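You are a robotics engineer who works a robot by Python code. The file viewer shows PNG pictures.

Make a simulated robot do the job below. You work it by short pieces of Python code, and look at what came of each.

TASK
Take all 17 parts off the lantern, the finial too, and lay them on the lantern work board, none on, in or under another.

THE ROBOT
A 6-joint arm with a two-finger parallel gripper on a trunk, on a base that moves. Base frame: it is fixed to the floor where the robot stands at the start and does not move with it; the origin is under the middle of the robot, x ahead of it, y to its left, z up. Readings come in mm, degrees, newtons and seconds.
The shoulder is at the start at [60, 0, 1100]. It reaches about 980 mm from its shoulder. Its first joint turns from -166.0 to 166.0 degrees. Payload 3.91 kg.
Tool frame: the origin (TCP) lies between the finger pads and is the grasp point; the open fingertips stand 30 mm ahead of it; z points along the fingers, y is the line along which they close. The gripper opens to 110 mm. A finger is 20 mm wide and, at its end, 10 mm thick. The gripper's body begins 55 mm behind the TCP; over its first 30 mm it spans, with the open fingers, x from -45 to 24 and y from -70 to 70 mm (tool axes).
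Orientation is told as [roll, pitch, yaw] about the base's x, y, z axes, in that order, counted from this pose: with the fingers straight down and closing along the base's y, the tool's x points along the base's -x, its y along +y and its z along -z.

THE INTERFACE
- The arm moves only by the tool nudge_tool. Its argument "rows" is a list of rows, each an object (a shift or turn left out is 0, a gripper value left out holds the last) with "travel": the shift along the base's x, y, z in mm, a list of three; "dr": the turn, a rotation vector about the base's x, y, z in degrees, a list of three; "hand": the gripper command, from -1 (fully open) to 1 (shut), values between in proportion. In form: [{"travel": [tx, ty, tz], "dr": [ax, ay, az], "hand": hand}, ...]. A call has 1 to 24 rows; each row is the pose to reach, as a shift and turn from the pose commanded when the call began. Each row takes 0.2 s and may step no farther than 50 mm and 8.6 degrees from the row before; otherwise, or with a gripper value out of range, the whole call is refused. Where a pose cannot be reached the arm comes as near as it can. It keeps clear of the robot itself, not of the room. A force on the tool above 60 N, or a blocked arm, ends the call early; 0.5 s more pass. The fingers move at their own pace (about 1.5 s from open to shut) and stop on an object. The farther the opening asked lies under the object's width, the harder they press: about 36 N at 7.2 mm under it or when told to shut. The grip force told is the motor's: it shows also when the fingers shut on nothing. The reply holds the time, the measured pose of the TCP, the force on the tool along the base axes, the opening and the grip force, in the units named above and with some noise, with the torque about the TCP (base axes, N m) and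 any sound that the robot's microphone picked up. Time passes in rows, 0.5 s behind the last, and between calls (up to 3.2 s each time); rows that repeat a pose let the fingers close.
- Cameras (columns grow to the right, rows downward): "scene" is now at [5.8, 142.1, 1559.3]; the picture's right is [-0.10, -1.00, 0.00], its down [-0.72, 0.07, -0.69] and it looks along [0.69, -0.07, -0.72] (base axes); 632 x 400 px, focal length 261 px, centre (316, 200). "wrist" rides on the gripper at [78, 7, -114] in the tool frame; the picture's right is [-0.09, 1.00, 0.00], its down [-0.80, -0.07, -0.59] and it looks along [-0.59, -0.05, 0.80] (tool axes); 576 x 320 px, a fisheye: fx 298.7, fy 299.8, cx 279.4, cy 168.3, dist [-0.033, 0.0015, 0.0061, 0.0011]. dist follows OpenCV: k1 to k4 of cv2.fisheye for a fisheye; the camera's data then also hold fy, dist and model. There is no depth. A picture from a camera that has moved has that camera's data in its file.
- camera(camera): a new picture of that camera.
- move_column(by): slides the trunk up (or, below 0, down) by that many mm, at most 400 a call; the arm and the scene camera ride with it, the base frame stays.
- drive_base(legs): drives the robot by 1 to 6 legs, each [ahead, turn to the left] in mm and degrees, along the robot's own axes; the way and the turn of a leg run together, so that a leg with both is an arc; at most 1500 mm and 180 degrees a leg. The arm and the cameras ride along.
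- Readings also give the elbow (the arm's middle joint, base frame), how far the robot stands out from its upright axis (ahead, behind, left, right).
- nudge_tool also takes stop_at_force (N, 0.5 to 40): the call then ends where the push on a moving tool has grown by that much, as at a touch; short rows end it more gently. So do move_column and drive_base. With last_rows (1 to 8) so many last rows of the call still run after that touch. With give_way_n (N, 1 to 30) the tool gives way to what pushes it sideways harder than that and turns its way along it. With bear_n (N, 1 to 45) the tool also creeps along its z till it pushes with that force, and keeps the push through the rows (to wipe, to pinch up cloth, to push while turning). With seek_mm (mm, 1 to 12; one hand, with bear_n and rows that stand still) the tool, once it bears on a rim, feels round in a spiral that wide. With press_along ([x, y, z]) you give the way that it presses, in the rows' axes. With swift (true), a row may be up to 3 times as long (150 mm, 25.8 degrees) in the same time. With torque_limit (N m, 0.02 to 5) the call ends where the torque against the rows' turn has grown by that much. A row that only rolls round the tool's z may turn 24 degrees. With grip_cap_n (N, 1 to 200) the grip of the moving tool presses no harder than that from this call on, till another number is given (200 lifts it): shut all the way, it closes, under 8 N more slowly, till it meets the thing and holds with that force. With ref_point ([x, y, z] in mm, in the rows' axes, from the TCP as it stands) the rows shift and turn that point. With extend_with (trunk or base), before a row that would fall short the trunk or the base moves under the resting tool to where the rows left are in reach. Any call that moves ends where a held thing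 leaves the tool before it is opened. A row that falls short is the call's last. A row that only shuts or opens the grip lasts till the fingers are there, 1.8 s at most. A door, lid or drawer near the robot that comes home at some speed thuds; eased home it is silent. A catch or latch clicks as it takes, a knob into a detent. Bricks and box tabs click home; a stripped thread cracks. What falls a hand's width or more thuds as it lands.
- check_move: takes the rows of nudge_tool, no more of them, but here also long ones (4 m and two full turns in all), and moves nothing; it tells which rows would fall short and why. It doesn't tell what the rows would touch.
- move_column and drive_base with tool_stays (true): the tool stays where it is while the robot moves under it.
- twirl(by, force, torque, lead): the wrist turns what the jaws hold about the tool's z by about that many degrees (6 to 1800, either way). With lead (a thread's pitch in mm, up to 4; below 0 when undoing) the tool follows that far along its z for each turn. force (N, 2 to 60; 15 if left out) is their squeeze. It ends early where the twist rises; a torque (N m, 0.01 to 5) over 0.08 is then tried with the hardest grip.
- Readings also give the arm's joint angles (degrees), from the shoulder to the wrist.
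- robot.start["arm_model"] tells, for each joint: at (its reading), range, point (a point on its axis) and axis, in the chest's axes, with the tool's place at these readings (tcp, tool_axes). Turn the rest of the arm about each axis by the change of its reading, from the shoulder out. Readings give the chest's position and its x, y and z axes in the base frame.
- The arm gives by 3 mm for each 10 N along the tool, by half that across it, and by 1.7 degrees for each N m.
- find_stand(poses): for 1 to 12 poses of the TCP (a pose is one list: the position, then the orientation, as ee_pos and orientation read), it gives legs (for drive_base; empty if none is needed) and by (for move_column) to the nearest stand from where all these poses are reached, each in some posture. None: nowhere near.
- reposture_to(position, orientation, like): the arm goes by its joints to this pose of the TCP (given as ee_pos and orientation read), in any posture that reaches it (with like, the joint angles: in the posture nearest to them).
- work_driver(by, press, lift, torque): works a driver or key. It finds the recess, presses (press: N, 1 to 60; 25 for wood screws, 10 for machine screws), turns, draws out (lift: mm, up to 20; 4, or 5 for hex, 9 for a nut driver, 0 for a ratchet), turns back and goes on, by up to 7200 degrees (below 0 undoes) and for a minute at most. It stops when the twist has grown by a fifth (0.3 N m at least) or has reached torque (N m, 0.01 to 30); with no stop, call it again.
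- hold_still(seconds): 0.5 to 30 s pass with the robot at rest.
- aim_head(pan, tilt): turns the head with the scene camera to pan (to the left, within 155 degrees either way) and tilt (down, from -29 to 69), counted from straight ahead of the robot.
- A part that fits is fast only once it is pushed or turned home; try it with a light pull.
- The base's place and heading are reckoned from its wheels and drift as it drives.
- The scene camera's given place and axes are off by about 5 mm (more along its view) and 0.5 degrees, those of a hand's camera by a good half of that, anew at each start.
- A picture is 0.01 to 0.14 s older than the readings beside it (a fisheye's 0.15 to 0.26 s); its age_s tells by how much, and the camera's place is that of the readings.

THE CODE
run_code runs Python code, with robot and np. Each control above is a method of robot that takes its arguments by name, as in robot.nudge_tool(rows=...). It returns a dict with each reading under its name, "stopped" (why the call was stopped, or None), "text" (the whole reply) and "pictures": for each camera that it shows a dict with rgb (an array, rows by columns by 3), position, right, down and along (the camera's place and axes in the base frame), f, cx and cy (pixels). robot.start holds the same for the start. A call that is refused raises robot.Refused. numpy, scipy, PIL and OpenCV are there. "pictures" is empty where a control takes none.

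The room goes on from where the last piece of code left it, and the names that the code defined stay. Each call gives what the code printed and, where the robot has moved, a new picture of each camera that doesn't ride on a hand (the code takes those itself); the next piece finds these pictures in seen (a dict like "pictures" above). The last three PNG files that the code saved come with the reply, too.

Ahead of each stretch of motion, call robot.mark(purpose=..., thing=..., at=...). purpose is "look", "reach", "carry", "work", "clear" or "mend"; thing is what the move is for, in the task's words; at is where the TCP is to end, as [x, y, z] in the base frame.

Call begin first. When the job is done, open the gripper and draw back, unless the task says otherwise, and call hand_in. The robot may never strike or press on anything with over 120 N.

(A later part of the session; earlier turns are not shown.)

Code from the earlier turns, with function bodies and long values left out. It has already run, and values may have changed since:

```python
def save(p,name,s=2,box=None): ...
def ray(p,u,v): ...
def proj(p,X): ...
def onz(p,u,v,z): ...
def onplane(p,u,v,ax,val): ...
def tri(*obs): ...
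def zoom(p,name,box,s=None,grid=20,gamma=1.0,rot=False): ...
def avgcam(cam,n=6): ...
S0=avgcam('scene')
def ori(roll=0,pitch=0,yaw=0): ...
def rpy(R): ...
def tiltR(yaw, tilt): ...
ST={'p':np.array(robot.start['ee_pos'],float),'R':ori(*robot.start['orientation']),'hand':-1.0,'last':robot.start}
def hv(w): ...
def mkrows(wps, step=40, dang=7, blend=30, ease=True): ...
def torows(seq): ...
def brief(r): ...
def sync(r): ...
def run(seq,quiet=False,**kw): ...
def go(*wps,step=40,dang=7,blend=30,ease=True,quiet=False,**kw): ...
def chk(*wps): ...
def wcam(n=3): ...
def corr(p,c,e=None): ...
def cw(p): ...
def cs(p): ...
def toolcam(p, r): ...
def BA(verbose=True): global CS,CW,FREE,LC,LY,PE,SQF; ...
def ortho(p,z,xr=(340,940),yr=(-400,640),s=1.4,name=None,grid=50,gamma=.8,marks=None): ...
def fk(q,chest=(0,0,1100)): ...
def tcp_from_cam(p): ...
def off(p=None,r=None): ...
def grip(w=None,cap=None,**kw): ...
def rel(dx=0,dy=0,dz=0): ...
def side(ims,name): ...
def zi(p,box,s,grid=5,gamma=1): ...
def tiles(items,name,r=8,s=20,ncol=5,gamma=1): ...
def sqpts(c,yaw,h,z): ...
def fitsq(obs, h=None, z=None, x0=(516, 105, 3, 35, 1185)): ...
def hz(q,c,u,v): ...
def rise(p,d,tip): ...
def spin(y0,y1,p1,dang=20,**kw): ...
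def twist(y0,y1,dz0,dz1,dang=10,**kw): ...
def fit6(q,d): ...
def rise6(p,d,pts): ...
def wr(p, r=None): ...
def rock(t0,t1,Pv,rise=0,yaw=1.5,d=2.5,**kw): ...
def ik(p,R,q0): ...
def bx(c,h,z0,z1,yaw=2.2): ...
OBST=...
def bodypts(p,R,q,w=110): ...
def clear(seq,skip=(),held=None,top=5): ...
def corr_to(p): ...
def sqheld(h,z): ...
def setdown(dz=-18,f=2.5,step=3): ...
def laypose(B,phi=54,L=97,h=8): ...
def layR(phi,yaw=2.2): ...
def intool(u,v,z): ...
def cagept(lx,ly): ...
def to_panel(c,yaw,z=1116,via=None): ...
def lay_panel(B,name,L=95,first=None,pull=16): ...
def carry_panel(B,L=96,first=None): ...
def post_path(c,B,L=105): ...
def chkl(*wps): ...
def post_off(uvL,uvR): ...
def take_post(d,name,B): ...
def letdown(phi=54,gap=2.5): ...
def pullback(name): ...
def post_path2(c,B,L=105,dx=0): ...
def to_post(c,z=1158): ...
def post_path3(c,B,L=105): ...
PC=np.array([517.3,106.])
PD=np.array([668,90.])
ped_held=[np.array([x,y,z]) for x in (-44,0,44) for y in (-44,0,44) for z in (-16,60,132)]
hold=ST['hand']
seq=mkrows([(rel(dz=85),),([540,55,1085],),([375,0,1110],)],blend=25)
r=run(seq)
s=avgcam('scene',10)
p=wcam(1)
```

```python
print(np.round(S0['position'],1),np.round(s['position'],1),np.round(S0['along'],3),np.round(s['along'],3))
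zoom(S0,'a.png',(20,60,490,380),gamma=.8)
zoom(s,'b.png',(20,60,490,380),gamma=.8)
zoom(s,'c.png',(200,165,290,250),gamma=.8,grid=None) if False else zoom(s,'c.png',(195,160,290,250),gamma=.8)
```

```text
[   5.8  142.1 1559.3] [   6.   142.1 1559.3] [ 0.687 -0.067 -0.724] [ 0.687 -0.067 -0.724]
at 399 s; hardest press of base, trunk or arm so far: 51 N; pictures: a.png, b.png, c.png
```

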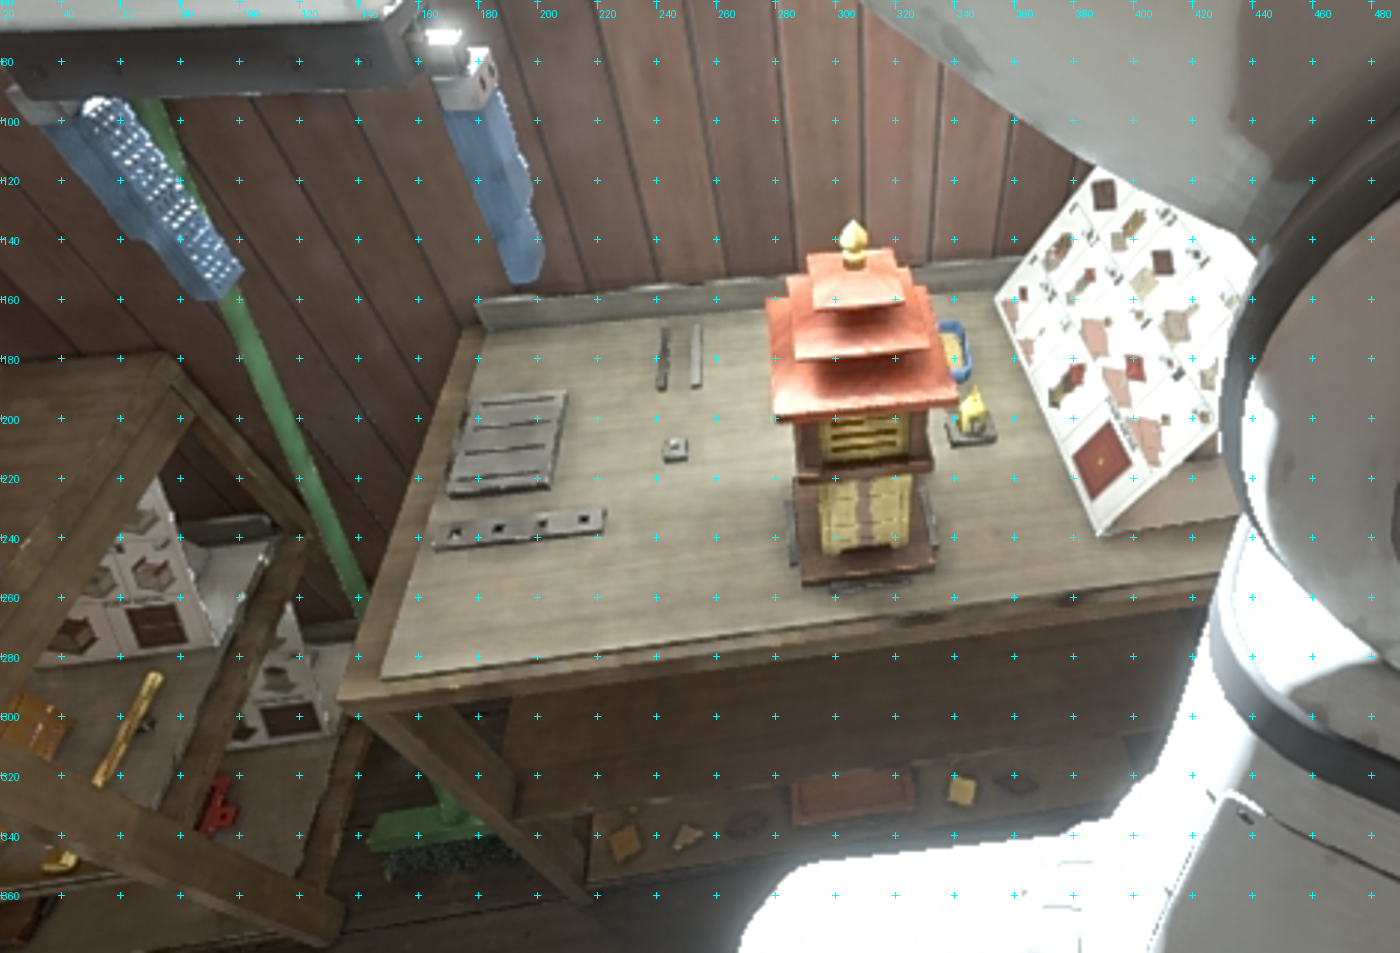

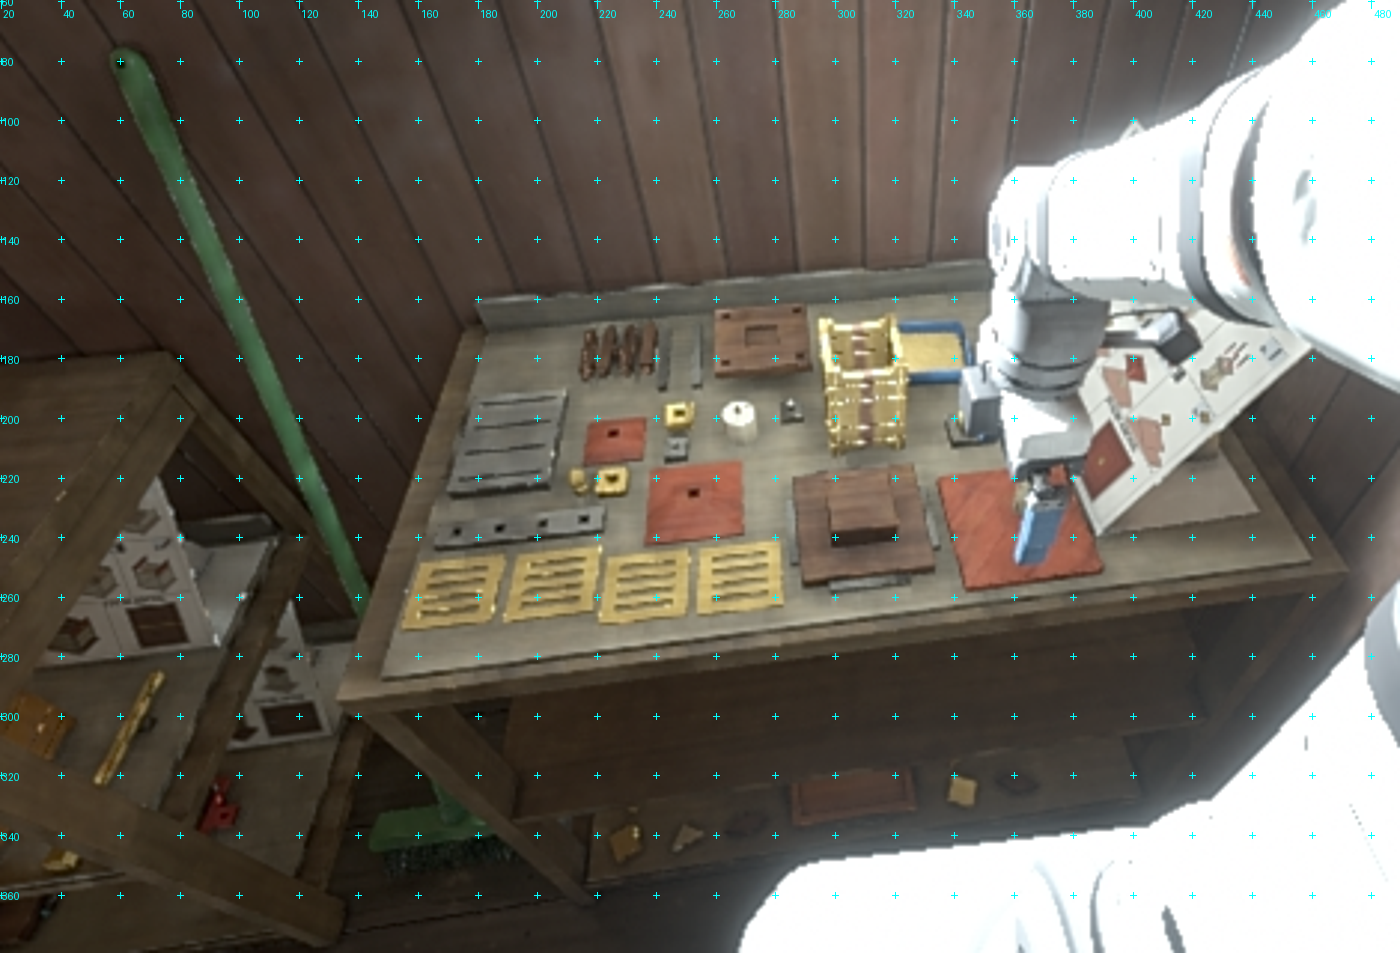

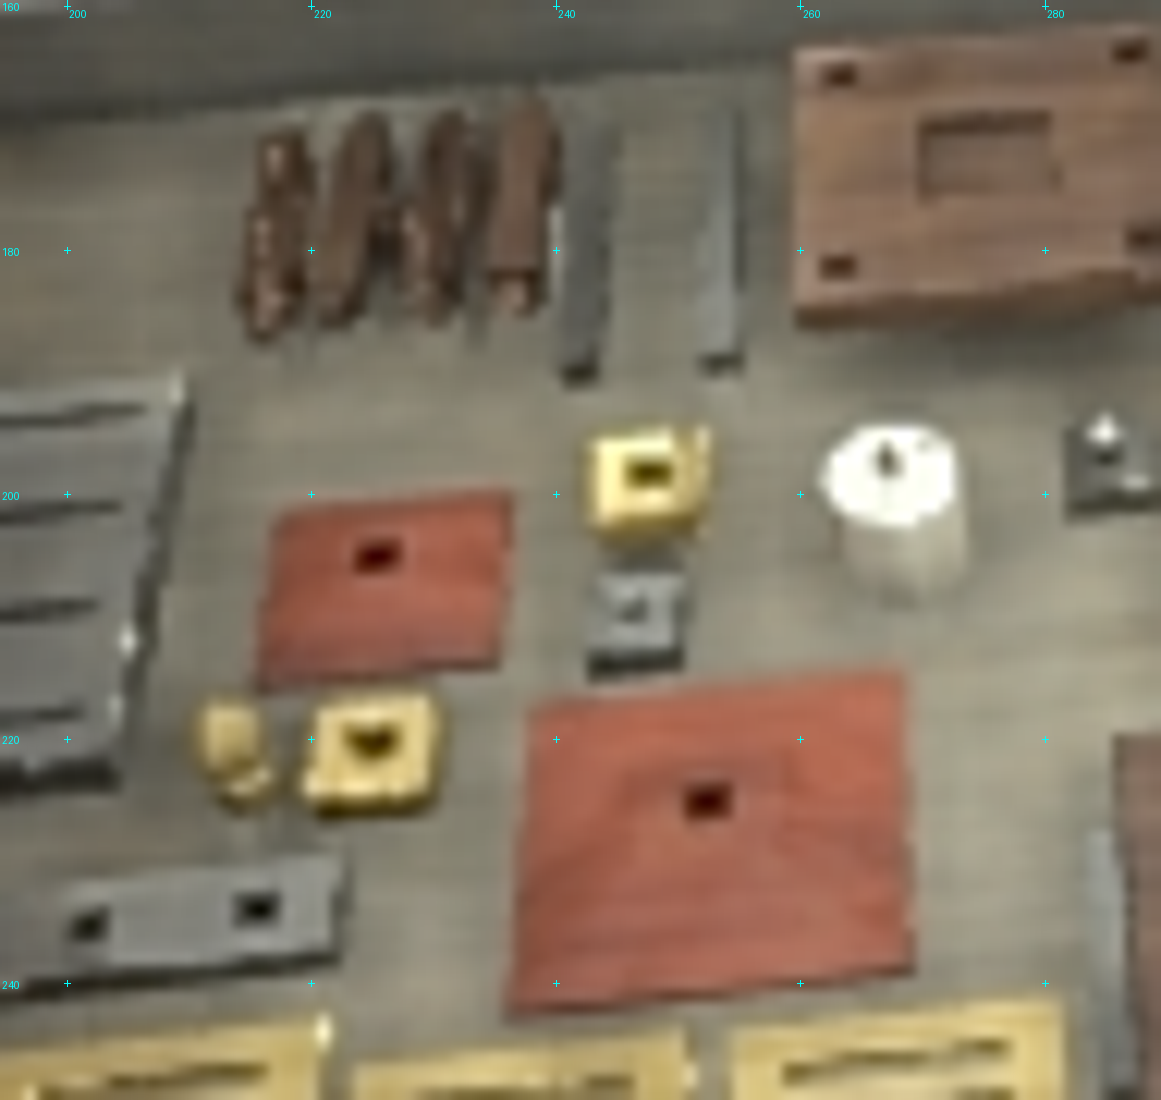

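Request:
hand_in()

```text
Handed in.
```

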